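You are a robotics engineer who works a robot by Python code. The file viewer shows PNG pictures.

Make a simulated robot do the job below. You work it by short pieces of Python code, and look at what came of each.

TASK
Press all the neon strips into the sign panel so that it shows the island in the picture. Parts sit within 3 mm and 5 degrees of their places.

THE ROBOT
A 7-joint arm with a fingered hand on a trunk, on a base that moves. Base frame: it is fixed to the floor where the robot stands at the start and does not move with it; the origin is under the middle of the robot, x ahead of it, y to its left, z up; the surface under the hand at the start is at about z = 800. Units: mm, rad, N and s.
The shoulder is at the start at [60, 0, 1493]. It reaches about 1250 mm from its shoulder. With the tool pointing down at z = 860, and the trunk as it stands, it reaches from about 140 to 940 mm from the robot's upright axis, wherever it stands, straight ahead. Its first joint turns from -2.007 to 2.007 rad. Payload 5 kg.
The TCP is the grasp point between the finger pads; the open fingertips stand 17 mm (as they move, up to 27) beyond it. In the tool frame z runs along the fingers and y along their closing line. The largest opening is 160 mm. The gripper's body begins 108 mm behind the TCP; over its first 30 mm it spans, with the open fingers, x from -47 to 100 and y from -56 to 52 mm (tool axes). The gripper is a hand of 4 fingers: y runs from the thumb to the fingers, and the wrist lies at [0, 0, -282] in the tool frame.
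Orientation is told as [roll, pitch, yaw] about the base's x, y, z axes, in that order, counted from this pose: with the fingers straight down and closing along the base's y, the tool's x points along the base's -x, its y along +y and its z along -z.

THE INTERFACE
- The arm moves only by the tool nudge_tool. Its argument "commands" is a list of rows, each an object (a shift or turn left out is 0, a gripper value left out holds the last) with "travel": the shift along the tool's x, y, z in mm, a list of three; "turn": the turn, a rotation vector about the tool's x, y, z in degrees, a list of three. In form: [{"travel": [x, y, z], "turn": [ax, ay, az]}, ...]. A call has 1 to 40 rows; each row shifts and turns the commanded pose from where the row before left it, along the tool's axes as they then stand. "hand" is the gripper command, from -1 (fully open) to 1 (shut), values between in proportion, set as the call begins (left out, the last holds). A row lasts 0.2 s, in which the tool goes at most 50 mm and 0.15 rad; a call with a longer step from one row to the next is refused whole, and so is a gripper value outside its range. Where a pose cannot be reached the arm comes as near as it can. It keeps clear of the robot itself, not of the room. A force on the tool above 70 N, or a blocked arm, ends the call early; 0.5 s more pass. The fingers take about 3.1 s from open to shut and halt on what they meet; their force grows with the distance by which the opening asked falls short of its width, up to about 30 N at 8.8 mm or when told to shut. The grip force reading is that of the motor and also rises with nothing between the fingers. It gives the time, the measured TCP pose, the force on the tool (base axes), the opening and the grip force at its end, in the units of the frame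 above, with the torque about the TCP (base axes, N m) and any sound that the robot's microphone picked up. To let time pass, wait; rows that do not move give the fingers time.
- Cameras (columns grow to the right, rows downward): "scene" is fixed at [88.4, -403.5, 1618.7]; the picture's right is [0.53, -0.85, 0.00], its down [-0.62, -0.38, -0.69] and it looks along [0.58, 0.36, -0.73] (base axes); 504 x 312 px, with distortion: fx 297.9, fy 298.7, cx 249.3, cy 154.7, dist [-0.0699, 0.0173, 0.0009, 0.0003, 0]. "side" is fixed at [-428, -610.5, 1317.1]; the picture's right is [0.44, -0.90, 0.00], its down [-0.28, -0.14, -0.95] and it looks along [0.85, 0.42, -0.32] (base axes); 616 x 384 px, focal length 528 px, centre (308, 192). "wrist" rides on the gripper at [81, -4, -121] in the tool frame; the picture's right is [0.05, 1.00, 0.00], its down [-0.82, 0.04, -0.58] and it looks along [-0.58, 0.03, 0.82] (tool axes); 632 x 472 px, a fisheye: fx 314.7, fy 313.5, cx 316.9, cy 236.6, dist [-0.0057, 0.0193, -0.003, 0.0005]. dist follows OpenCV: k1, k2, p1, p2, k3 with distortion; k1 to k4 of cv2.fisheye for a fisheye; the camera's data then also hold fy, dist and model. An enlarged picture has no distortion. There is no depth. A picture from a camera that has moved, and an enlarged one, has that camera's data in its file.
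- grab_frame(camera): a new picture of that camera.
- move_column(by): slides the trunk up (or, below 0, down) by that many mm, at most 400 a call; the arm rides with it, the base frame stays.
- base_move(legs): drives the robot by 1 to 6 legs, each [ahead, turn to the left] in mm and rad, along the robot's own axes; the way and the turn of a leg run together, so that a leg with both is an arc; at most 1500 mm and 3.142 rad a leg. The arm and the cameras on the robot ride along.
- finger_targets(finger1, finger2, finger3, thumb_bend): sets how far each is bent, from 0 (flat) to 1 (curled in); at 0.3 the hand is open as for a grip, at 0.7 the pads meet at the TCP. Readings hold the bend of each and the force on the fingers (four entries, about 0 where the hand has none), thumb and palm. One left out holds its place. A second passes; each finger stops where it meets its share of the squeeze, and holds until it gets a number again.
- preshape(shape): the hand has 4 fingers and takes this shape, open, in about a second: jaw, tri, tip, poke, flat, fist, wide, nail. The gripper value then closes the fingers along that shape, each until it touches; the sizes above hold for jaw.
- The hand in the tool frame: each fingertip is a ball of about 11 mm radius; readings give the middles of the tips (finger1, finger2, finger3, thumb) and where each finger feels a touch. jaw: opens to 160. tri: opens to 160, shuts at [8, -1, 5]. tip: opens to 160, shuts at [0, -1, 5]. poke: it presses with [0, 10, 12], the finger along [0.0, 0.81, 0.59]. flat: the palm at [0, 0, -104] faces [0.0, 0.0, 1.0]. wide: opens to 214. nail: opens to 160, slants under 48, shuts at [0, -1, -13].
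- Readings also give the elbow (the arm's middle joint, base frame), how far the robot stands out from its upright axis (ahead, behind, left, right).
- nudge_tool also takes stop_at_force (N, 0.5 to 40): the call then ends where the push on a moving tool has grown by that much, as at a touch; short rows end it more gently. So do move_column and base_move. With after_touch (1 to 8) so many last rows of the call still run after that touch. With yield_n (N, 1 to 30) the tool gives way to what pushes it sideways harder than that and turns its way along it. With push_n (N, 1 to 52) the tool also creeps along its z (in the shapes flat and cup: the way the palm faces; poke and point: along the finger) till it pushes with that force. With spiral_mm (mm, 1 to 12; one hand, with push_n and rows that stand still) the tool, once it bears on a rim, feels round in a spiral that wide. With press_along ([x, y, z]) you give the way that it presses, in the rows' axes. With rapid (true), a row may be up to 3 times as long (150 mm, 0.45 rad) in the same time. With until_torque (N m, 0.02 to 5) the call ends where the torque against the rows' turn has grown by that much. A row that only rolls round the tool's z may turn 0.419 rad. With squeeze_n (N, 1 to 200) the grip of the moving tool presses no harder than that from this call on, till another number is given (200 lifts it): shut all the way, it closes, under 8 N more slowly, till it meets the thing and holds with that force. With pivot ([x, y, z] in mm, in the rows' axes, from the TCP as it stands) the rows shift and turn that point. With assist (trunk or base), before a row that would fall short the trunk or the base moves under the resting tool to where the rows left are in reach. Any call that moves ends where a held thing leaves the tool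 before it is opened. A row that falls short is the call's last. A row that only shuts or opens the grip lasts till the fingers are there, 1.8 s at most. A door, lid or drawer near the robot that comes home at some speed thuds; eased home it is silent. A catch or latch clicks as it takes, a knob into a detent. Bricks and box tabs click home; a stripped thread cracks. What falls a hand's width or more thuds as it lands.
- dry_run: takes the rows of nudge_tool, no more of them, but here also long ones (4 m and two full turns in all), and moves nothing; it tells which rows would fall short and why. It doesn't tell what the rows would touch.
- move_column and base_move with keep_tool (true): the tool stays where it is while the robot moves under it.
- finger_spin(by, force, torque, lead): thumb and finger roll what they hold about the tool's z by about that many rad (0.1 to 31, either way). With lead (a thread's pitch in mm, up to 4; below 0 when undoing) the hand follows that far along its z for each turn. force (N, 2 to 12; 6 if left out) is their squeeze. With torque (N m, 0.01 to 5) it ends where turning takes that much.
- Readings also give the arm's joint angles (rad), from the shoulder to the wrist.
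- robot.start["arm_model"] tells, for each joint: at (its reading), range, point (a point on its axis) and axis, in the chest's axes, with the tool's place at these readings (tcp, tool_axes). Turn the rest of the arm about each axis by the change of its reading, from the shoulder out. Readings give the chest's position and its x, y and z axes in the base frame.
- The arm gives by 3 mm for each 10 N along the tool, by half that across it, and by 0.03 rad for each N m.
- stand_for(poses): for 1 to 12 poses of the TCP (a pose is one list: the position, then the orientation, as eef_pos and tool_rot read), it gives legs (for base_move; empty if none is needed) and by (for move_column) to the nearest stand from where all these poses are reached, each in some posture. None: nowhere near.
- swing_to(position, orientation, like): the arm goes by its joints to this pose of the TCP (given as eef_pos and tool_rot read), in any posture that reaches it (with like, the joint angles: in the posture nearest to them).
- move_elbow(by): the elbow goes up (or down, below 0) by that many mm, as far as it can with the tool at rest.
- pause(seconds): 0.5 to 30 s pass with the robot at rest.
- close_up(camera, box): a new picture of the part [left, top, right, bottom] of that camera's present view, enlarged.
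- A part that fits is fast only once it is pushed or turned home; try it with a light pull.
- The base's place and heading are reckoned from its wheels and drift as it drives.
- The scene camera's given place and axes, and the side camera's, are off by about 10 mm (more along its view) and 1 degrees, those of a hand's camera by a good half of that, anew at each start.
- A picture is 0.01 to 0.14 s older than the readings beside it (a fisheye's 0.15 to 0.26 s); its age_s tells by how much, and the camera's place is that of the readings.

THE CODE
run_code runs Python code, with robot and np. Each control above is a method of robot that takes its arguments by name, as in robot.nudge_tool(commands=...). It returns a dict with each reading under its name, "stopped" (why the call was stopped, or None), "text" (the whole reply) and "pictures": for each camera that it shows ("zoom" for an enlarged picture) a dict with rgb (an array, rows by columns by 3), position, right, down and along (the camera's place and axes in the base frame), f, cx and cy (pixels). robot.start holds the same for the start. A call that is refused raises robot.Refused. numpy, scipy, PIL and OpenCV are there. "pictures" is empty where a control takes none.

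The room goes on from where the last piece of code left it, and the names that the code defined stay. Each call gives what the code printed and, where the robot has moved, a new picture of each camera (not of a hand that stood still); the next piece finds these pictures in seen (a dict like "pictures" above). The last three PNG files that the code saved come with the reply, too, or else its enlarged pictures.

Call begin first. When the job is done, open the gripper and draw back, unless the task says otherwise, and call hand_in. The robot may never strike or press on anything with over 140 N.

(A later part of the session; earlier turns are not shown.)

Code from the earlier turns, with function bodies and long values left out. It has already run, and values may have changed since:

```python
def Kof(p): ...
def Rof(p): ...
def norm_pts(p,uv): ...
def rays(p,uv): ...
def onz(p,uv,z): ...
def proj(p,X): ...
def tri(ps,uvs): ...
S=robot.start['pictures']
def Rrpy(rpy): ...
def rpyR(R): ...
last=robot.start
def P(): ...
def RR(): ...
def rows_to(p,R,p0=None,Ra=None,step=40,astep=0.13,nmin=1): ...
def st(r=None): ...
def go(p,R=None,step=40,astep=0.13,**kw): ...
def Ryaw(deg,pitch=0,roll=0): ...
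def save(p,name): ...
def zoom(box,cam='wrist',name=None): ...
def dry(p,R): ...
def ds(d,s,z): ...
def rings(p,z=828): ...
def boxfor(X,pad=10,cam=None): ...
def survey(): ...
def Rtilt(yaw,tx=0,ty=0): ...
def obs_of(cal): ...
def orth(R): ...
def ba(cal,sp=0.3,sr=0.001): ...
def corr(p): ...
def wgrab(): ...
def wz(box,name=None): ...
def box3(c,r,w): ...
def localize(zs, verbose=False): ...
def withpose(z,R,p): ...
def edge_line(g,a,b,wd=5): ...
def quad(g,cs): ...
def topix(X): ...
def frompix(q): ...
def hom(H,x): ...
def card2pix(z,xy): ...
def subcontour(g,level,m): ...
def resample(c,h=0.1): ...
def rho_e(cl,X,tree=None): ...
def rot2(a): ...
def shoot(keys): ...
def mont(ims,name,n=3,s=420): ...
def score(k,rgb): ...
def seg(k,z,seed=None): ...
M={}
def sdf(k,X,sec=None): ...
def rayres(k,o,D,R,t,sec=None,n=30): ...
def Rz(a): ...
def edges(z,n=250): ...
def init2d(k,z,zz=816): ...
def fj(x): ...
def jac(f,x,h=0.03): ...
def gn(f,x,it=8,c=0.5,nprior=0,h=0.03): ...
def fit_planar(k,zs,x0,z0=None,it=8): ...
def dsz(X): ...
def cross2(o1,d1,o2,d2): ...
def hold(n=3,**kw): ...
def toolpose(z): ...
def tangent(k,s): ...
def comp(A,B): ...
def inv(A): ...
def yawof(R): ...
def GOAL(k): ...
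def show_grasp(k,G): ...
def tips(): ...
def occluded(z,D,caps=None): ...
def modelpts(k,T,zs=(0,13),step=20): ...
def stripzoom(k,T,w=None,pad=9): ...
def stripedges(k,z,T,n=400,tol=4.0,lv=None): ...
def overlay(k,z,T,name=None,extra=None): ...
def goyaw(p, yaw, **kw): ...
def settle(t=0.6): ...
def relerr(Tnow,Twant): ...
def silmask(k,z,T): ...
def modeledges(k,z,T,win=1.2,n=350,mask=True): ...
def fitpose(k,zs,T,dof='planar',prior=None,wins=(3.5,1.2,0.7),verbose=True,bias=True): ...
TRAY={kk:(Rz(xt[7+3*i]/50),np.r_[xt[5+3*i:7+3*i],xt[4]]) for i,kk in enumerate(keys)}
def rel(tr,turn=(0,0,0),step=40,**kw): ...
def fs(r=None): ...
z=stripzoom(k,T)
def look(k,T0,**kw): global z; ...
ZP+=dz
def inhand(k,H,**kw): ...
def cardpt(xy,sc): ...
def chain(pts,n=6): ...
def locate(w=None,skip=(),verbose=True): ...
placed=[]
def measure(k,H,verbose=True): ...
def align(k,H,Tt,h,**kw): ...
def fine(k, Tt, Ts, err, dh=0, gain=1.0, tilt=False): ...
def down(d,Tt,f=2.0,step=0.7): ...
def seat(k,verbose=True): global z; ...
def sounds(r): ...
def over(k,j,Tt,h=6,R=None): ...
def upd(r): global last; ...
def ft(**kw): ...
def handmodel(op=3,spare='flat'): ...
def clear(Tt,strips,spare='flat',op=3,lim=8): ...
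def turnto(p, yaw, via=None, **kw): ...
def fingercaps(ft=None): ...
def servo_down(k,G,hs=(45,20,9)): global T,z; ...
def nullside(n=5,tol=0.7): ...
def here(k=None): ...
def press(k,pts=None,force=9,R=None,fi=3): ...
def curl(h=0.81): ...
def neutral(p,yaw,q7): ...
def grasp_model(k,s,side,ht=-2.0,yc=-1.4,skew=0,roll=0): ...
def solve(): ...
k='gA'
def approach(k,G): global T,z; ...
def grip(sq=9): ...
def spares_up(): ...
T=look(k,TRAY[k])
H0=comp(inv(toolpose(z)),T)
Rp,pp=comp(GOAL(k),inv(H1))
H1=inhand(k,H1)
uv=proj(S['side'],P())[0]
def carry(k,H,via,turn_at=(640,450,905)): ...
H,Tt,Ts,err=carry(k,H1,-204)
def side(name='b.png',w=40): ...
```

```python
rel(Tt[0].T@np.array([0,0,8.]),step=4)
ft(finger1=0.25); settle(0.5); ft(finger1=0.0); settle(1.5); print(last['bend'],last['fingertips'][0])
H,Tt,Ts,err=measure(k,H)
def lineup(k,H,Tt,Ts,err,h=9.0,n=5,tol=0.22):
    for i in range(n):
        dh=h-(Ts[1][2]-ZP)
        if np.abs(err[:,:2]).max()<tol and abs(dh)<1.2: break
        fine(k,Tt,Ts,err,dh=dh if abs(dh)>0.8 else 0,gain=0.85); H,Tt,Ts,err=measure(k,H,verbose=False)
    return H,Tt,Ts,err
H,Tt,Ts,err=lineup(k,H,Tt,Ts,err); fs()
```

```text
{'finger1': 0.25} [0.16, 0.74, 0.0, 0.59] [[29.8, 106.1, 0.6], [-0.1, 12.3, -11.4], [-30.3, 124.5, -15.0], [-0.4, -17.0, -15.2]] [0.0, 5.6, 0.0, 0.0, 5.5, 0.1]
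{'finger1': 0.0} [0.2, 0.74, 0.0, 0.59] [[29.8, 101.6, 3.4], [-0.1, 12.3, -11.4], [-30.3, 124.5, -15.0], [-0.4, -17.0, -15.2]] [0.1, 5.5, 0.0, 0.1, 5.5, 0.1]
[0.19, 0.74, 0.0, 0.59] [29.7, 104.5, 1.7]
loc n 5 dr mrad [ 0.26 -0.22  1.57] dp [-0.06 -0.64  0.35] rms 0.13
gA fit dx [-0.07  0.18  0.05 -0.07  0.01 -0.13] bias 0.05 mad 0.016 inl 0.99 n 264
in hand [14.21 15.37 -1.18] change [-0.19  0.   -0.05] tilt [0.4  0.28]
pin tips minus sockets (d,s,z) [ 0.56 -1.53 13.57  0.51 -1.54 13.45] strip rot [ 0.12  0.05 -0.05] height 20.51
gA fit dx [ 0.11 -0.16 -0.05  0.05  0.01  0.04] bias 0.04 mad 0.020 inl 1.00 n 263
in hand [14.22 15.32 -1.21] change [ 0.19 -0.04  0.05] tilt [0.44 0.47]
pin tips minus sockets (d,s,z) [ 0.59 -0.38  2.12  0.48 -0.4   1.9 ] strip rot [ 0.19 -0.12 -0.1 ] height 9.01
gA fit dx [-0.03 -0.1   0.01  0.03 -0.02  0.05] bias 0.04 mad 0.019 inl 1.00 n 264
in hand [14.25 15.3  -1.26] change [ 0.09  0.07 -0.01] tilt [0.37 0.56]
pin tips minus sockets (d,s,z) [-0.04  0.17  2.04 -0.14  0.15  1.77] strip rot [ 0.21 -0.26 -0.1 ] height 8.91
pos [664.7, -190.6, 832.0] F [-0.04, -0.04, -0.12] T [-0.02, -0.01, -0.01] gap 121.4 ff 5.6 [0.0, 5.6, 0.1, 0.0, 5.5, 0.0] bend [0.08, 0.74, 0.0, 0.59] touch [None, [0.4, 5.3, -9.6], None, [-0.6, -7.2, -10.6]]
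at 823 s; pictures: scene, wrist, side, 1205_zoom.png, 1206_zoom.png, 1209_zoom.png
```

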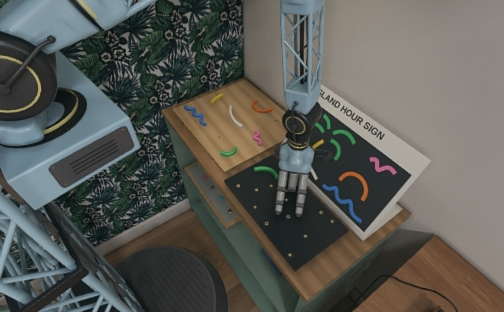

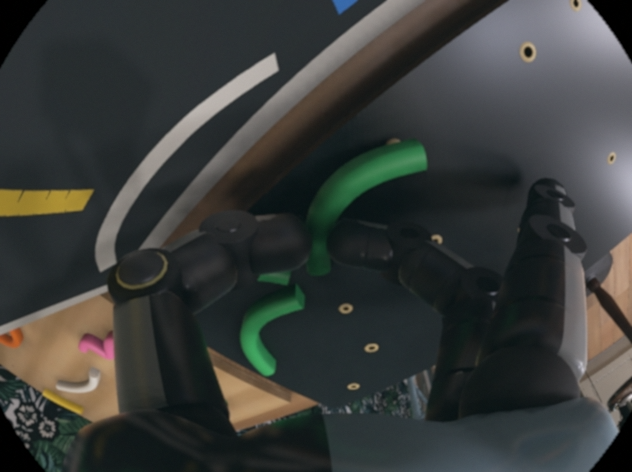

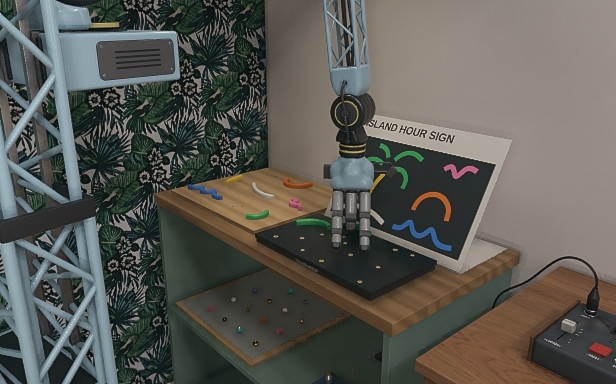

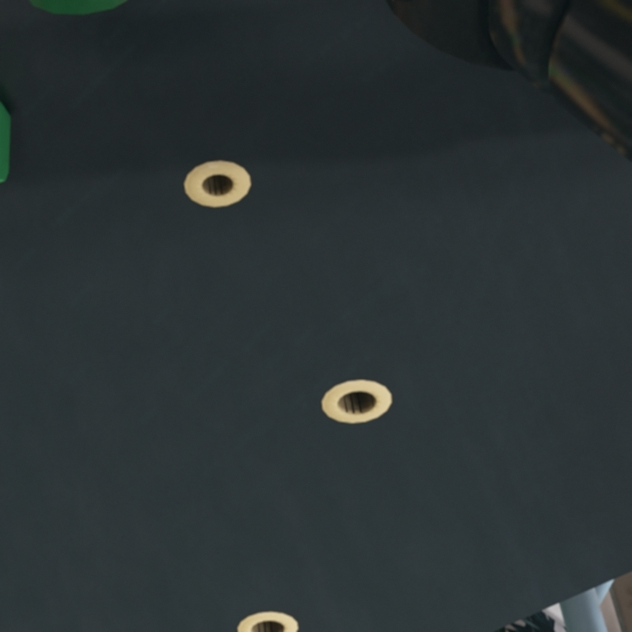

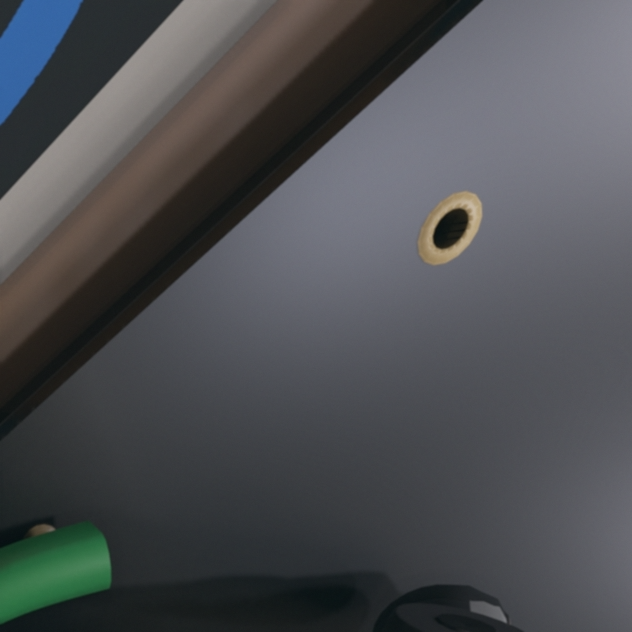

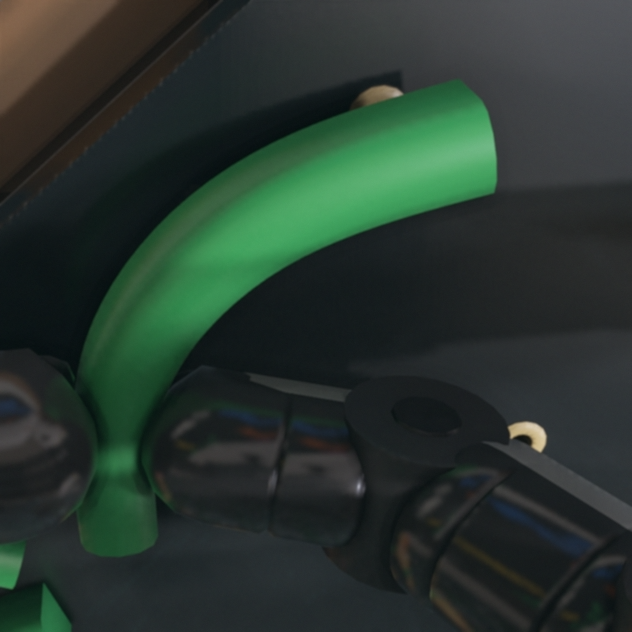

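```python
down(Ts[1][2]-ZP-3.5,Tt,f=2.0,step=0.6); H,Tt,Ts,err=measure(k,H); side()
```

```text
pos [665.8, -189.5, 828.2] F [0.02, 0.04, 0.06] T [0.04, 0.0, 0.03] gap 121.4 ff 5.8 [0.0, 5.7, 0.0, 0.1, 5.6, 0.1] bend [0.08, 0.74, 0.0, 0.59] touch [None, [1.2, 4.7, -9.9], None, [-0.1, -7.0, -10.6]]
loc n 3 dr mrad [0.03 0.45 1.23] dp [-1.07 -1.49 -0.12] rms 0.07
gA fit dx [-0.7   0.04  0.27  0.07 -0.12 -0.05] bias 0.06 mad 0.012 inl 0.99 n 263
in hand [14.38 15.28 -1.21] change [-0.29  0.64 -0.26] tilt [-0.27  0.27]
pin tips minus sockets (d,s,z) [ 0.18  0.3  -2.8   0.35  0.34 -2.3 ] strip rot [-0.52 -0.19  0.17] height 4.45
at 826 s; pictures: scene, wrist, side, b.png
```

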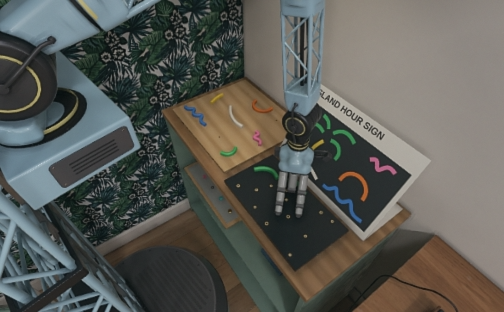

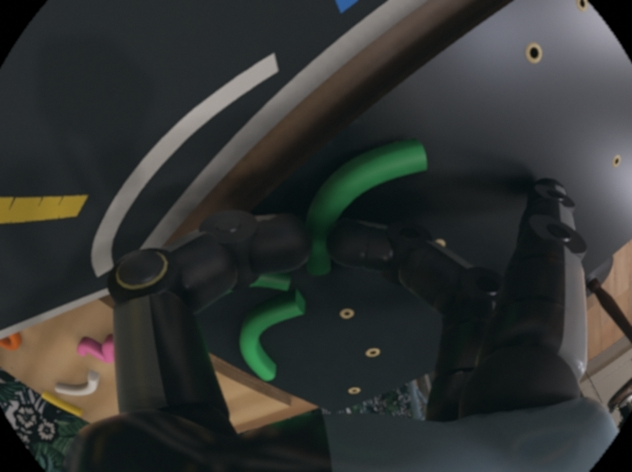

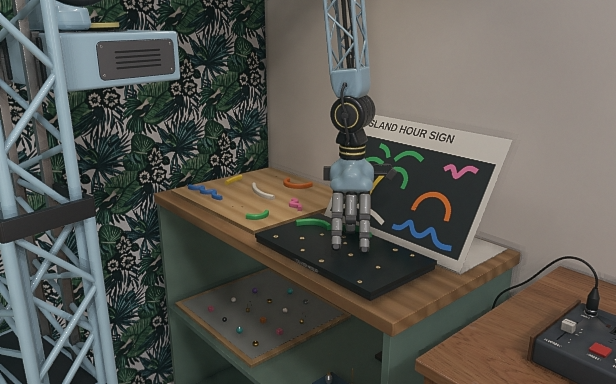

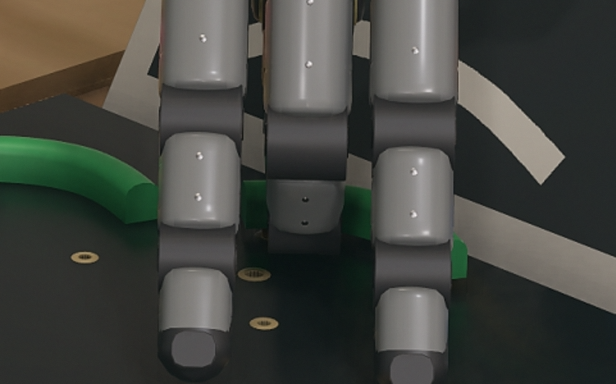

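```python
down(3.5,Tt,f=2.5,step=0.6); H,Tt,Ts,err=measure(k,H)
def release():
    r=hold(2,hand=0.76,yield_n=6); settle(1.0); fs(); rel([0,0,-6],step=2); rel([0,0,-20],step=6); settle()
if Ts[1][2]-ZP<4:
    release(); Ts,Tt=seat(k); press(k); go(P()+ds(-20,0,25),step=10); settle(); Ts,Tt=seat(k); overlay(k,z,Ts,'a.png')
```

```text
STOP stopped in row 6: the force on the tool changed by as much as was asked; the commanded pose now lies on the row's line, as far along as the tool got
pos [664.3, -190.4, 824.6] F [-0.17, 0.13, 1.8] T [-0.11, 0.18, -0.04] gap 120.3 ff 6.8 [1.9, 5.2, 0.1, 0.0, 6.4, 0.0] bend [0.08, 0.74, 0.0, 0.59] touch [[30.0, 115.3, 2.1], [1.0, 2.9, -10.0], None, [-1.4, -7.1, -10.5]]
loc n 3 dr mrad [0.24 0.16 1.1 ] dp [ 0.26 -0.75  0.58] rms 0.16
gA fit dx [ 0.38 -1.18  0.56  0.43 -0.   -0.14] bias 0.00 mad 0.033 inl 0.95 n 261
in hand [14.54 14.88 -1.07] change [ 1.25  0.08 -0.55] tilt [-0.34  1.52]
pin tips minus sockets (d,s,z) [-0.05 -0.44 -5.34  0.66 -0.29 -5.19] strip rot [-0.35 -1.08  0.7 ] height 1.73
pos [664.6, -190.3, 824.2] F [0.22, -0.19, 0.11] T [-0.02, -0.01, 0.01] gap 18.9 ff 0.1 [0.1, 0.0, 0.1, 0.0, 0.0, 0.1] bend [0.01, 0.71, 0.02, 0.56] touch None
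gA fit dx [ 0.02  0.22  0.04 -0.31 -0.03 -0.74] bias 0.10 mad 0.066 inl 0.96 n 350
gA seat: pins minus sockets [-0.29 -0.16 -0.75 -0.25 -0.15 -0.73] n 7
   >>> heard: snap at 839.2
press force [-0.8, 1.0, 3.9] [None, None, None, [0.2, -23.0, -1.0]] [0.0, 0.0, 0.1, 0.0, 4.3, 0.0]
press force [1.4, 0.4, 4.7] [None, None, None, [0.8, -21.4, -1.0]] [0.0, 0.0, 0.1, 0.1, 4.8, 0.0]
gA fit dx [-0.03  0.02 -0.1   0.16  0.01  0.34] bias 0.01 mad 0.034 inl 1.00 n 223
gA seat: pins minus sockets [0.19 0.09 0.32 0.09 0.07 0.35] n 8
at 850 s; pictures: scene, wrist, side, a.png
```

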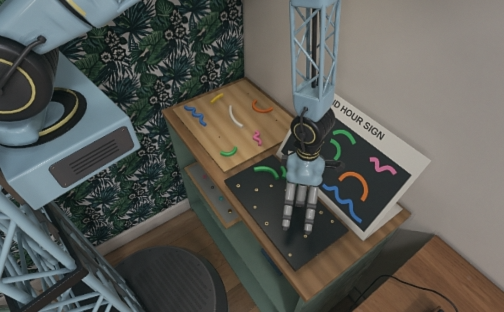

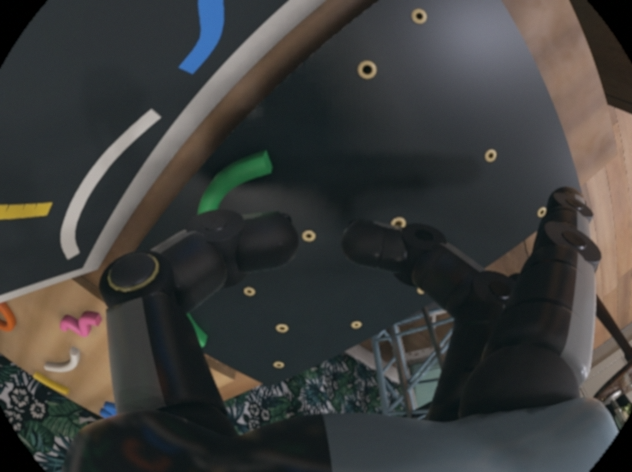

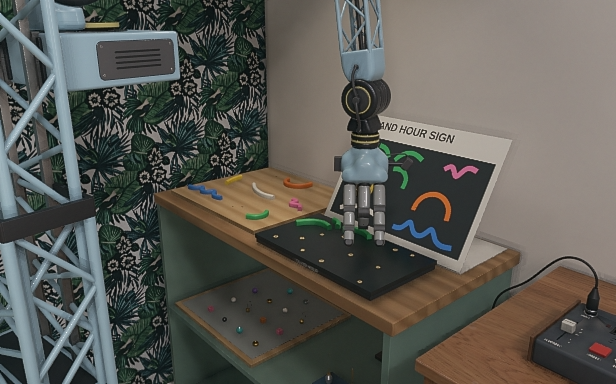

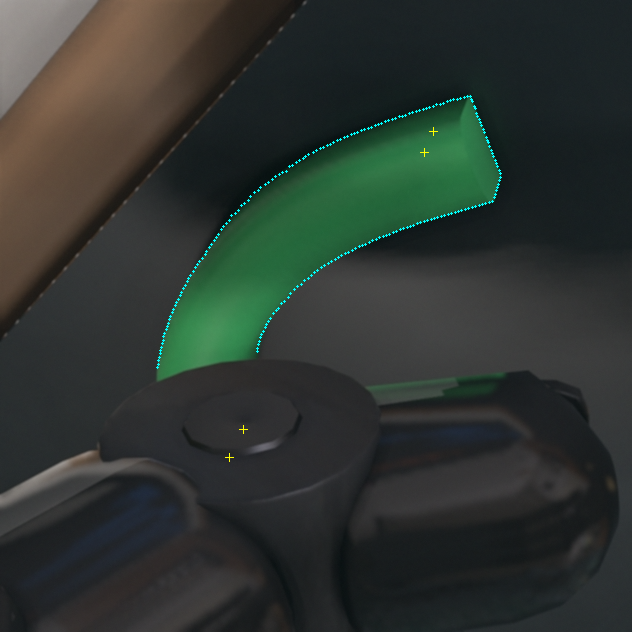

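```python
placed.append('gA')
def pickup(k,G,via,sq=9,hand=0.75):
    global H0,H1,T
    Rg,pg=comp(TRAY[k],G); rest=[a for a in M if a not in placed and a!=k]
    print('tray',clear((Rg,pg),{a:TRAY[a] for a in rest},lim=12),'panel',clear(comp(GOAL(k),G),{a:GOAL(a) for a in placed},lim=12),'yaws',yawof(Rg),yawof(comp(GOAL(k),G)[0]))
    q=dsz(P())[0]; go(ds(min(q[0],610),q[1],930),step=25); go(ds(620,450,950),step=35); assert turnto(ds(620,450,950),yawof(Rg),via=via)
    j=last['joint angles']; print(j)
    if abs(j[4])>1.3 and abs(j[4]+j[6])<2.6 or abs(j[2])>0.35:
        go(ds(600,450,1020),step=30); neutral(ds(600,450,1020),yawof(Rg),float(np.clip(j[4]+j[6],-2.6,2.6)))
    hold(1,hand=hand,squeeze_n=200); go(pg+[0,0,110],Rg,step=25); go(pg+[0,0,70],Rg,step=15,stop_at_force=5); settle()
    return approach(k,G)
k='gC'; G=grasp_model(k,0.6,-1); e,a=pickup(k,G,203); overlay(k,z,T,'a.png')
```

```text
tray {} panel {'thumb:gA': 7.4} yaws -45.914400676260115 13.507921093039844
[-0.201, 0.873, 0.098, 2.122, -0.475, 0.164, -0.265]
gC fit dx [-0.    0.    1.85  0.92 -1.18 -0.24] bias 0.09 mad 0.068 inl 0.86 n 291
err [-2.91 -0.54 70.13] [-0.24 -0.07 -1.96]
gC fit dx [-0.    0.    3.15  0.57 -2.04 -0.1 ] bias 0.09 mad 0.064 inl 0.91 n 253
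err [-1.35 -0.19 35.81] [ 0.07 -0.07 -1.27]
gC fit dx [-0.    0.    1.47 -1.26 -1.26 -0.06] bias 0.02 mad 0.082 inl 0.81 n 275
err [ 2.4  -0.15 14.94] [0.02 0.2  1.7 ]
gC fit dx [-0.   -0.   -0.28 -1.62 -0.69  1.25] bias -0.11 mad 0.108 inl 0.85 n 298
err [1.38 1.27 4.88] [0.1  0.08 1.91]
STOP stopped in row 7: the force on the tool changed by as much as was asked; the commanded pose now lies on the row's line, as far along as the tool got
pos [666.3, 69.2, 811.0] F [-0.4, -0.18, 1.01] T [-0.02, 0.02, 0.03] gap 20.3 ff 0.1 [0.0, 0.0, 0.0, 0.0, 0.8, 0.1] bend [0.01, 0.71, 0.02, 0.56] touch [None, None, None, [0.0, -23.4, -1.4]]
gC fit dx [-0.    0.   -0.77 -0.47 -0.46  0.51] bias -0.06 mad 0.096 inl 0.86 n 310
err [ 0.74 -0.41 -0.81] [0.05 0.2  0.39]
at 876 s; pictures: scene, wrist, side, a.png
```

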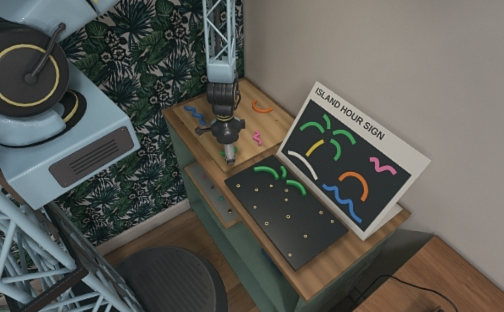

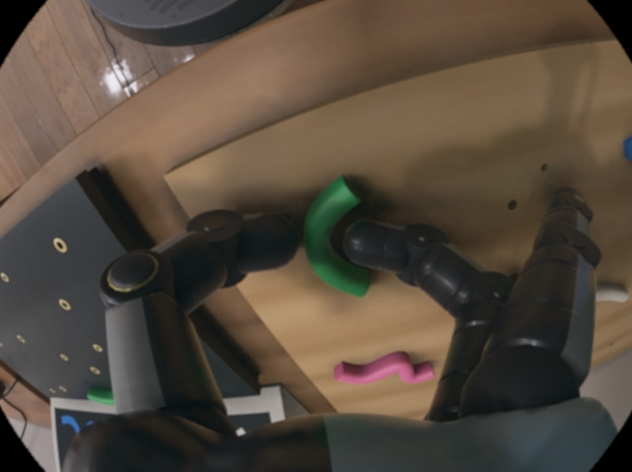

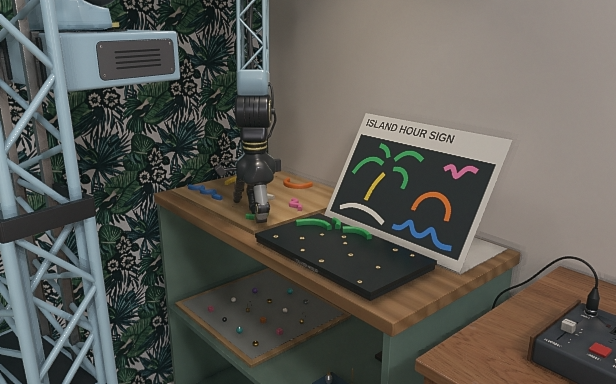

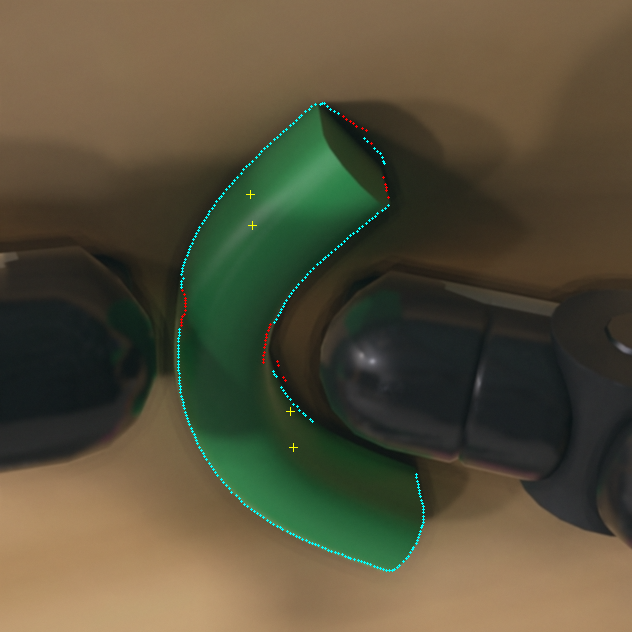

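```python
def extract(k,sq=9):
    global H1,T
    grip(sq); spares_up(); nullside(3,0.7); T=look(k,TRAY[k]); H1=comp(inv(toolpose(z)),T); print('H0',H1[1])
    for i in range(4):
        rel([0,0,-3],step=1); settle(0.5); fs(); nullside(1,0.6)
        if i in(1,3): H1=inhand(k,H1)
    go(P()+[0,0,25],step=8); settle(); fs(); H1=inhand(k,H1); overlay(k,z,comp(toolpose(z),H1),'a.png'); side()
rel([0.5,-0.5,0]); extract(k)
```

```text
pos [669.5, 70.8, 816.7] F [1.23, 1.07, 7.85] T [0.67, -0.73, 0.02] gap 6.2 ff 9.2 [4.1, 6.0, 5.0, 0.1, 7.0, 0.0] bend [0.17, 0.74, 0.17, 0.59] touch [[30.3, 105.9, 6.7], [0.8, 4.1, -9.0], [-30.4, 107.2, 6.2], [1.1, -6.2, -9.2]]
[[29.9, 107.3, -1.3], [-0.2, 11.8, -11.4], [-29.5, 106.9, -0.7], [0.1, -17.4, -13.8]]
pos [667.3, 69.3, 813.5] F [0.31, -0.09, 0.29] T [0.02, -0.04, 0.0] gap 125.0 ff 7.3 [0.0, 6.7, 0.6, 0.0, 6.6, 0.1] bend [0.05, 0.74, 0.06, 0.59] touch [None, [0.8, 4.2, -8.2], [-29.8, 117.5, 1.3], [1.4, -7.1, -10.2]]
[[30.0, 120.1, -10.6], [-0.2, 11.8, -11.4], [-29.7, 118.2, -8.9], [0.2, -16.7, -15.0]]
gC fit dx [ 0.    0.    1.53  1.26 -1.17 -0.73] bias -0.01 mad 0.098 inl 0.81 n 187
H0 [-8.01  5.11  1.15]
pos [667.5, 70.5, 815.1] F [1.08, 0.22, -1.01] T [0.01, -0.01, 0.0] gap 124.9 ff 6.8 [0.0, 7.3, 0.1, 0.1, 6.2, 0.0] bend [0.05, 0.74, 0.07, 0.59] touch [None, [0.9, 3.8, -8.5], None, [0.7, -7.4, -10.0]]
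pos [667.5, 69.9, 816.1] F [0.11, 0.18, -0.3] T [-0.02, 0.0, 0.0] gap 124.9 ff 6.9 [0.0, 6.9, 0.0, 0.1, 6.7, 0.1] bend [0.05, 0.74, 0.07, 0.59] touch [None, [0.7, 3.9, -7.6], None, [1.0, -6.9, -9.2]]
pos [667.1, 69.3, 818.5] F [0.24, 0.26, -0.35] T [0.01, -0.01, 0.03] gap 124.9 ff 7.0 [0.0, 6.9, 0.0, 0.0, 6.9, 0.0] bend [0.05, 0.74, 0.07, 0.59] touch [None, [1.9, 3.6, -8.6], None, [1.7, -7.3, -9.0]]
gC fit dx [-3.43  2.47 -0.08  0.52 -0.85 -0.84] bias 0.05 mad 0.039 inl 0.91 n 188
in hand [-8.99  4.9   1.98] change [ 4.16 -0.76  0.09] tilt [0.74 4.04]
pos [668.3, 70.1, 821.5] F [-0.2, 0.44, -0.41] T [-0.02, 0.0, 0.01] gap 124.9 ff 7.4 [0.0, 6.8, 0.1, 0.1, 6.9, 0.1] bend [0.05, 0.74, 0.07, 0.59] touch [None, [0.8, 3.5, -8.0], None, [0.9, -7.4, -9.7]]
pos [667.4, 70.9, 826.1] F [0.03, -0.42, -0.23] T [-0.02, -0.01, -0.01] gap 124.9 ff 7.1 [0.0, 6.8, 0.0, 0.1, 7.0, 0.0] bend [0.05, 0.74, 0.07, 0.59] touch [None, [0.9, 5.0, -7.5], None, [0.7, -6.8, -9.5]]
gC fit dx [-1.69  0.83 -1.63 -1.26  1.21  1.66] bias 0.06 mad 0.034 inl 0.98 n 200
in hand [-7.25  4.82  0.32] change [ 1.77 -0.64  1.64] tilt [1.24 5.83]
pos [667.0, 70.8, 850.5] F [0.14, -0.1, -0.01] T [-0.01, -0.01, 0.01] gap 124.9 ff 7.1 [0.0, 6.7, 0.0, 0.0, 6.9, 0.0] bend [0.05, 0.74, 0.07, 0.59] touch [None, [0.7, 4.3, -8.1], None, [0.7, -6.5, -9.3]]
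gC fit dx [ 0.38  0.01  0.4   0.37 -0.36 -0.42] bias 0.07 mad 0.034 inl 0.89 n 197
in hand [-7.76  4.84  0.75] change [-0.26  0.28 -0.4 ] tilt [1.   5.57]
at 892 s; pictures: scene, wrist, side, a.png, b.png
```

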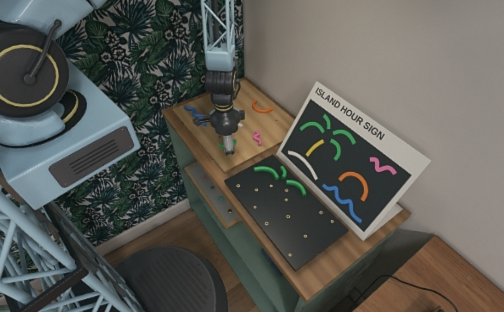

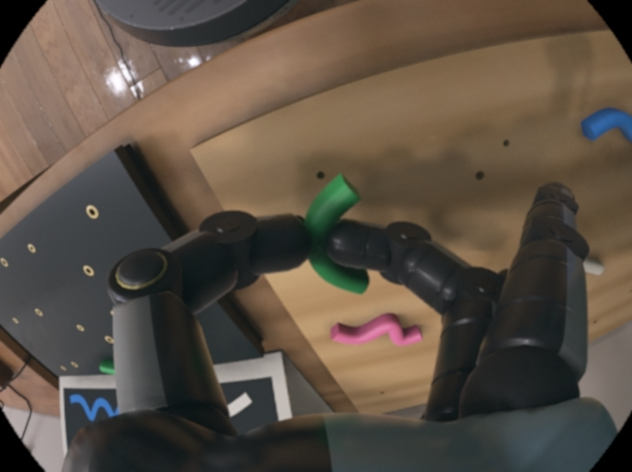

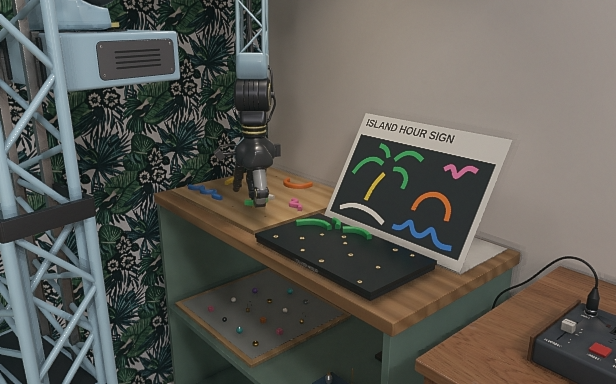

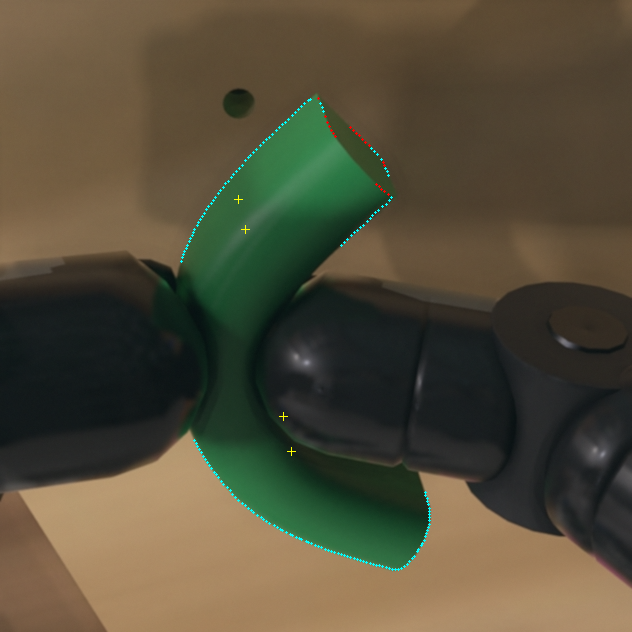

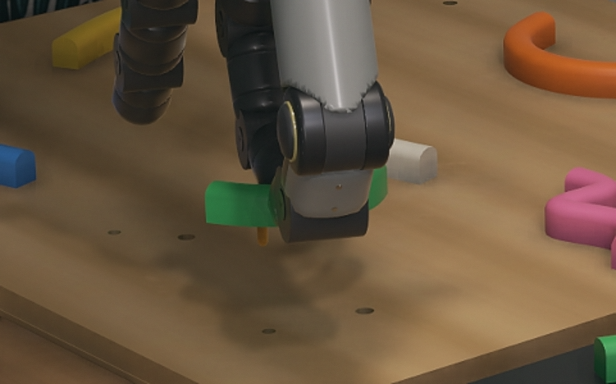

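```python
import inspect
print(k,H1,placed)
st()
```

```text
gC (array([[-0.97, -0.23,  0.02],
       [-0.22,  0.97,  0.1 ],
       [-0.04,  0.09, -1.  ]]), array([-7.76,  4.84,  0.75])) ['gsmall', 'gB', 'gA']
t 892.5 pos [667.0, 70.8, 850.5] rpy [ -0.17   0.17 -46.12] F [0.1, 0.8, -0.5] T [-0.01, -0.01, 0.01] gap 124.9 ff 7.1 stop None
at 892 s; pictures: none, as the robot has not moved
```

```python
Rp,pp=comp(GOAL(k),inv(H1)); print(yawof(Rp),dsz(pp),clear((Rp,pp),{a:GOAL(a) for a in placed},lim=12))
print(tips())
Xt=np.array(tips())@Rp.T+pp; print('tip bottoms above panel',Xt[:,2]-11-ZP)
H,Tt,Ts,err=carry(k,H1,via=59)
overlay(k,z,comp(toolpose(z),H),'a.png'); side()
```

```text
13.118321836897442 [[640.28  58.07 825.61]] {'thumb:gA': 8.1}
[[ 30.  120.1 -10.6]
 [ -0.2  11.8 -11.4]
 [-30.4 116.6  -7.5]
 [  0.2 -17.2 -14.1]]
tip bottoms above panel [12.15  1.89  7.67  1.77]
pos [599.9, -199.3, 893.0] F [0.22, -0.14, -0.1] T [0.0, 0.0, 0.01] gap 124.5 ff 6.2 [0.0, 6.2, 0.0, 0.1, 6.4, 0.0] bend [0.05, 0.74, 0.07, 0.59] touch [None, [1.2, 3.6, -8.4], None, [1.3, -6.7, -8.9]]
[0.66, 0.993, 0.169, 2.121, -1.347, 0.143, -1.248] [[ 552.31   21.3  1628.8 ]]
gC fit dx [-1.55  0.98 -0.67 -1.43 -0.6   1.36] bias -0.00 mad 0.043 inl 0.98 n 188
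in hand [-6.24  4.57 -0.62] change [1.29 1.31 0.66] tilt [-0.37  6.85]
loc n 5 dr mrad [ 0.21  1.19 -0.57] dp [-1.01 -0.12  0.54] rms 0.67
gC fit dx [ 1.19  1.51  0.36 -0.48 -0.05  0.26] bias -0.03 mad 0.049 inl 0.98 n 189
in hand [-5.76  4.66 -0.88] change [-1.51  1.23 -0.19] tilt [-1.58  5.35]
pin tips minus sockets (d,s,z) [ 0.37 -1.3  17.52  0.29 -1.24 17.76] strip rot [ 1.48  1.19 -0.17] height 24.64
loc n 4 dr mrad [ 0.53  0.52 -0.03] dp [-0.82  0.05  0.2 ] rms 0.38
gC fit dx [ 0.45 -0.41 -0.23  0.4   0.19 -0.51] bias 0.01 mad 0.049 inl 0.96 n 194
in hand [-6.17  4.71 -0.36] change [-0.34 -0.53  0.19] tilt [-1.07  5.01]
pin tips minus sockets (d,s,z) [-1.    0.57  5.88 -1.05  0.62  5.66] strip rot [ 0.42 -0.18 -0.1 ] height 12.77
at 908 s; pictures: scene, wrist, side, a.png, b.png
```

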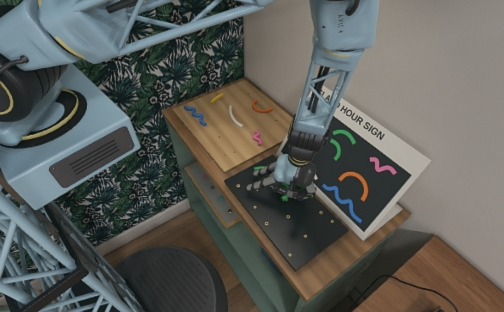

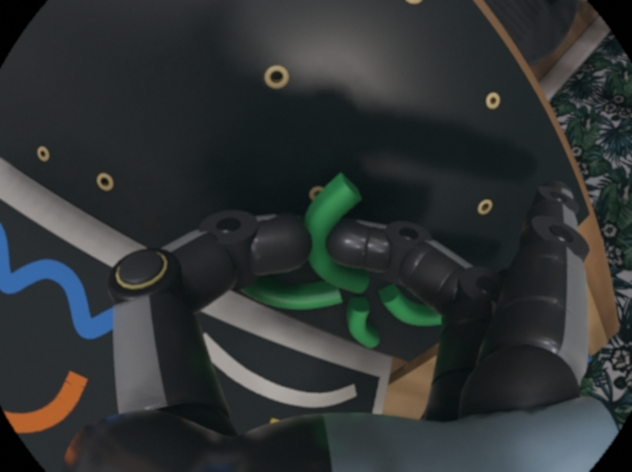

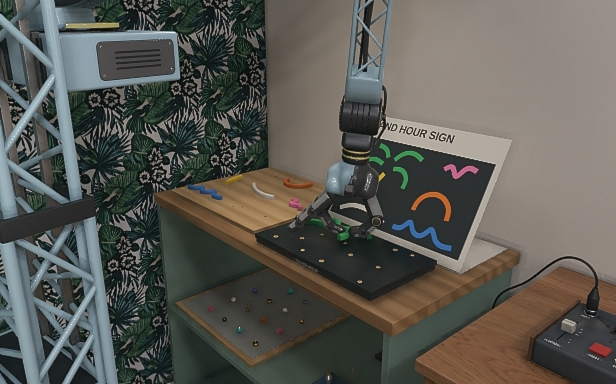

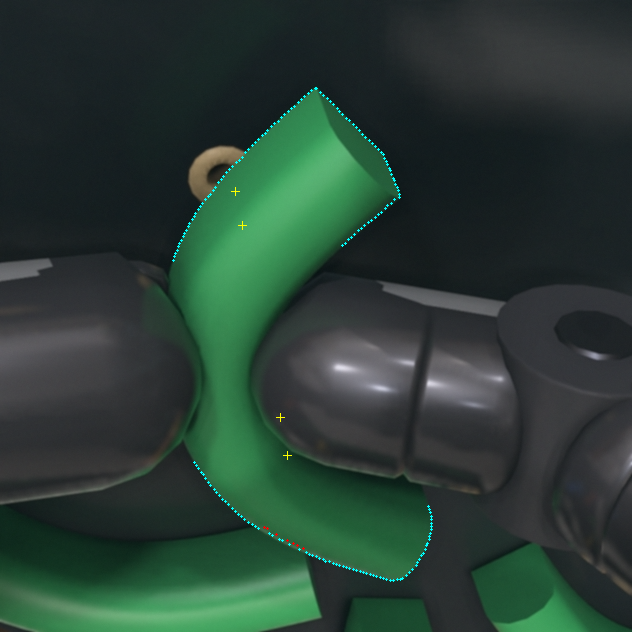

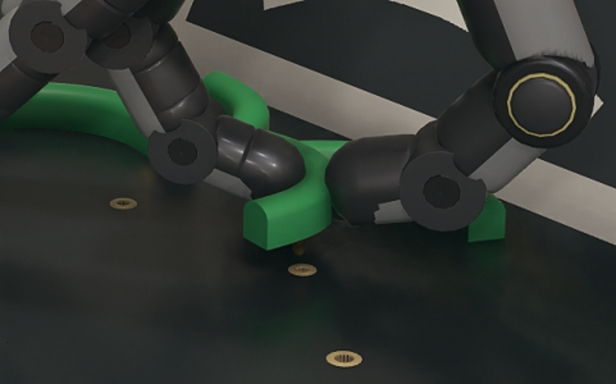

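```python
H,Tt,Ts,err=lineup(k,H,Tt,Ts,err)
if np.abs(err[:,:2]).max()<0.35:
    down(Ts[1][2]-ZP-3.5,Tt,f=2,step=0.6); H,Tt,Ts,err=measure(k,H)
overlay(k,z,comp(toolpose(z),H),'a.png'); side()
```

```text
gC fit dx [-0.49 -0.52 -0.12  0.16  0.03 -0.1 ] bias 0.03 mad 0.050 inl 0.98 n 195
in hand [-6.33  4.68 -0.26] change [ 0.6  -0.4   0.07] tilt [-0.67  5.6 ]
pin tips minus sockets (d,s,z) [0.2  0.02 1.69 0.09 0.11 1.31] strip rot [-0.08 -0.72 -0.22] height 8.50
pos [611.7, -201.0, 826.7] F [-0.35, -0.05, 0.3] T [0.0, 0.02, -0.03] gap 124.5 ff 6.7 [0.0, 6.6, 0.0, 0.0, 6.3, 0.0] bend [0.05, 0.74, 0.07, 0.59] touch [None, [1.0, 3.5, -7.8], None, [1.3, -7.1, -9.0]]
loc n 4 dr mrad [1.17 0.22 1.88] dp [-0.41 -0.79  1.37] rms 0.13
gC fit dx [-0.42  1.21  0.   -0.25  0.01 -0.05] bias 0.02 mad 0.035 inl 1.00 n 194
in hand [-6.1   4.75 -0.21] change [0.13 1.27 0.11] tilt [-1.94  5.73]
pin tips minus sockets (d,s,z) [ 0.69  0.06 -3.92  0.59  0.15 -3.49] strip rot [-0.5   0.5  -0.21] height 3.29
at 911 s; pictures: scene, wrist, side, a.png, b.png
```

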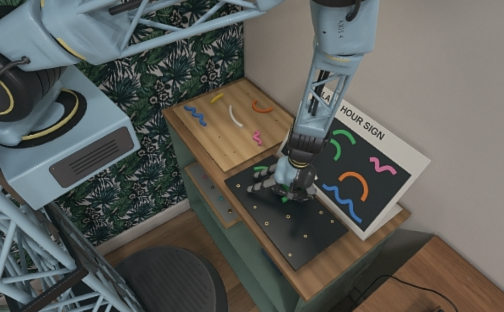

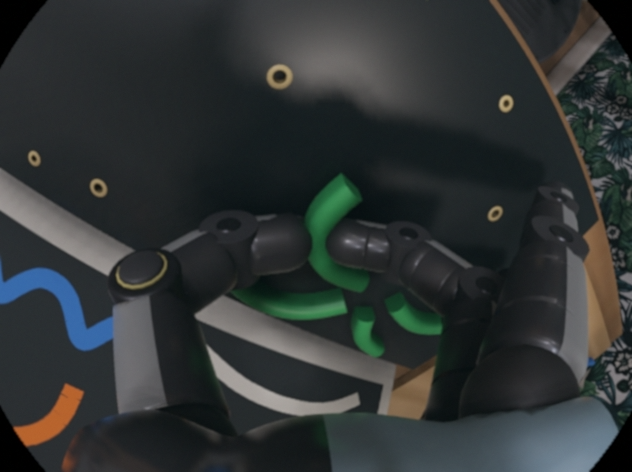

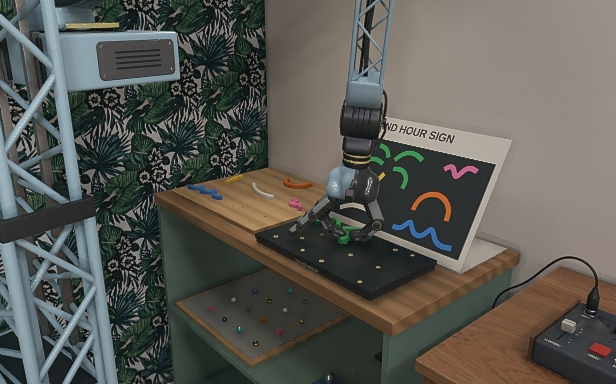

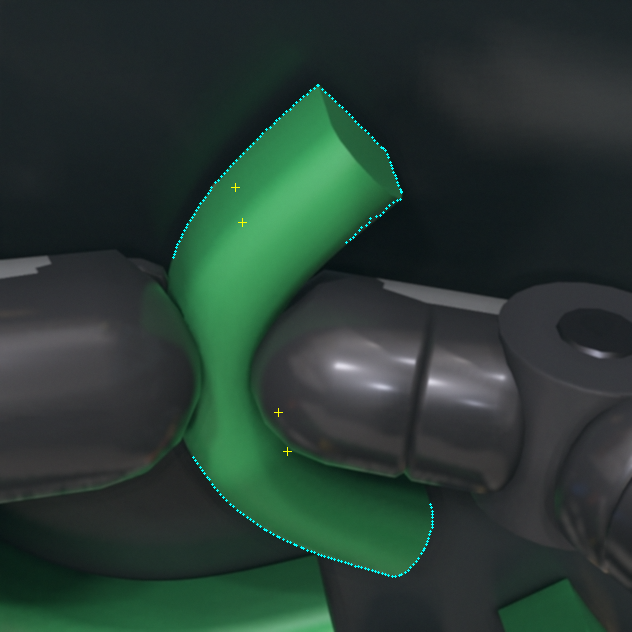

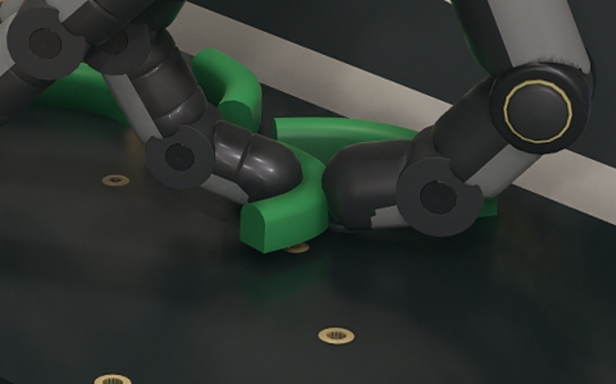

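```python
down(3.3,Tt,f=2.5,step=0.6); H,Tt,Ts,err=measure(k,H)
if Ts[1][2]-ZP<4:
    release(); seat(k); press(k); placed.append(k); seat(k)
side()
```

```text
STOP stopped in row 6: the force on the tool changed by as much as was asked; the commanded pose now lies on the row's line, as far along as the tool got
pos [611.9, -201.0, 823.6] F [-1.01, 0.12, 0.64] T [-0.01, -0.03, -0.01] gap 124.5 ff 6.2 [0.0, 7.2, 0.0, 0.1, 6.5, 0.0] bend [0.05, 0.74, 0.07, 0.59] touch [None, [1.7, 4.6, -8.4], None, [1.9, -7.0, -9.1]]
loc n 4 dr mrad [ 0.31 -0.68  0.02] dp [ 0.25  1.01 -0.45] rms 0.36
gC fit dx [ 0.31 -0.13 -0.01 -0.16 -0.04  0.18] bias 0.00 mad 0.035 inl 0.99 n 195
in hand [-5.93  4.76 -0.39] change [-0.27 -0.2  -0.01] tilt [-1.74  5.46]
pin tips minus sockets (d,s,z) [ 0.58  0.23 -7.06  0.47  0.32 -6.8 ] strip rot [-0.19  0.36 -0.22] height 0.07
pos [612.7, -201.4, 825.1] F [0.08, -0.88, 3.99] T [-0.07, -0.02, 0.01] gap 21.1 ff 0.0 [0.0, 0.0, 0.1, 0.0, 3.9, 0.0] bend [0.01, 0.71, 0.04, 0.55] touch [None, None, None, [-0.1, -25.7, -1.3]]
gC fit dx [-0.11 -0.    0.33  0.01 -0.    0.57] bias 0.03 mad 0.042 inl 1.00 n 265
gC seat: pins minus sockets [-0.07  0.06  0.55  0.09 -0.07  0.58] n 5
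   >>> heard: snap at 924.5
press force [-1.0, 0.0, 3.4] [None, None, None, [-0.2, -23.4, -2.0]] [0.0, 0.0, 0.0, 0.0, 3.8, 0.0]
press force [0.4, -0.7, 4.6] [None, None, None, [0.3, -23.2, -0.6]] [0.0, 0.1, 0.0, 0.0, 4.0, 0.0]
gC fit dx [ 0.04 -0.32 -0.    0.07 -0.04  0.07] bias 0.03 mad 0.034 inl 1.00 n 205
gC seat: pins minus sockets [ 0.08 -0.01  0.16  0.08 -0.01 -0.02] n 5
at 933 s; pictures: scene, wrist, side, b.png
```

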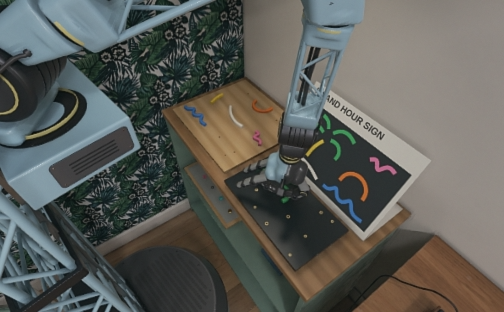

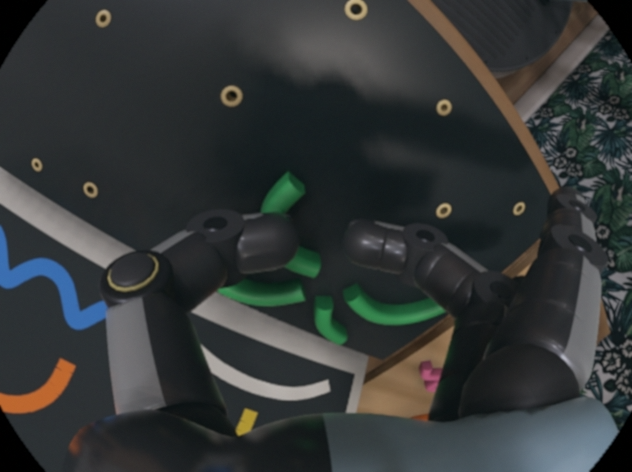

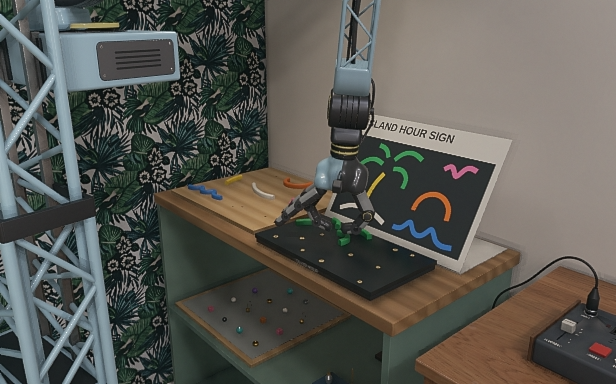

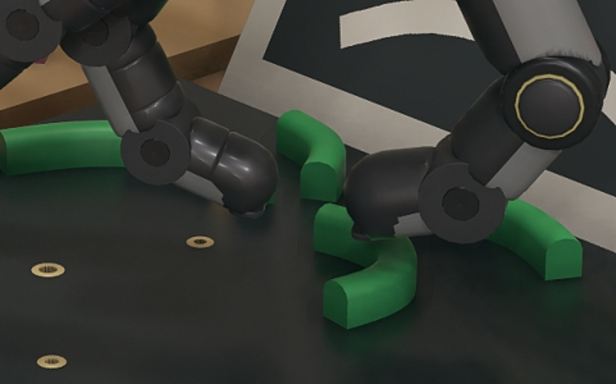

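```python
k='yellow'; G=grasp_model(k,0.5,-1,skew=5)
Rg,pg=comp(TRAY[k],G); print(dsz(pg),yawof(Rg),dsz(comp(GOAL(k),G)[1]),yawof(comp(GOAL(k),G)[0]))
print('tray',clear((Rg,pg),{a:TRAY[a] for a in M if a not in placed and a!=k},lim=15),'panel',clear(comp(GOAL(k),G),{a:GOAL(a) for a in placed},lim=15))
print(M[k]['pins'],G[1]); print(last['joint angles'],yawof(RR()))
```

```text
[[712.08 644.73 810.49]] -177.7505447288446 [[600.56 131.27 823.2 ]] 146.632366082303
tray {'spare:white': 5.2} panel {}
[[-19.74  16.07]
 [ 19.74 -16.07]] [ 0.82  0.77 -2.  ]
[0.735, 1.101, 0.227, 2.068, -1.255, 0.15, -1.4] 13.34991662654818
at 933 s; pictures: none, as the robot has not moved
```

```python
go(P()+[0,0,25],step=10)
e,a=pickup(k,G,via=-191); overlay(k,z,T,'a.png'); side()
```

```text
tray {'spare:white': 5.2} panel {} yaws -177.7505447288446 146.632366082303
[-0.377, 0.874, -0.106, 2.128, 0.562, 0.162, 1.052]
yellow fit dx [ 0.    0.    0.02 -0.36 -0.59  0.12] bias 0.09 mad 0.034 inl 1.00 n 350
err [-2.34  1.78 68.61] [-0.28 -0.04  0.09]
yellow fit dx [ 0.   -0.   -0.11 -0.89 -0.83 -0.31] bias 0.11 mad 0.050 inl 1.00 n 350
err [ 0.87  0.18 34.97] [-0.25 -0.09  0.16]
yellow fit dx [ 0.   -0.   -0.16 -1.38  0.63  0.21] bias 0.13 mad 0.054 inl 1.00 n 350
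err [ 1.   -0.27 17.77] [ 0.38  0.11 -0.31]
yellow fit dx [-0.   -0.   -0.11 -2.56 -0.39 -0.52] bias 0.11 mad 0.058 inl 1.00 n 350
err [-0.08  0.84  6.87] [-0.27  0.05  0.15]
STOP stopped in row 10: the force on the tool changed by as much as was asked; the commanded pose now lies on the row's line, as far along as the tool got
pos [908.3, 307.0, 811.0] F [0.14, -0.39, 1.09] T [0.06, -0.02, -0.01] gap 20.0 ff 0.0 [0.0, 0.0, 0.0, 0.0, 1.2, 0.0] bend [0.01, 0.71, 0.02, 0.55] touch [None, None, None, [0.1, -22.2, -1.0]]
yellow fit dx [-0.   -0.   -0.09 -1.3  -1.19 -0.65] bias 0.08 mad 0.063 inl 1.00 n 350
err [-0.43 -0.37  0.13] [ 0.19 -0.24  0.14]
at 959 s; pictures: scene, wrist, side, a.png, b.png
```

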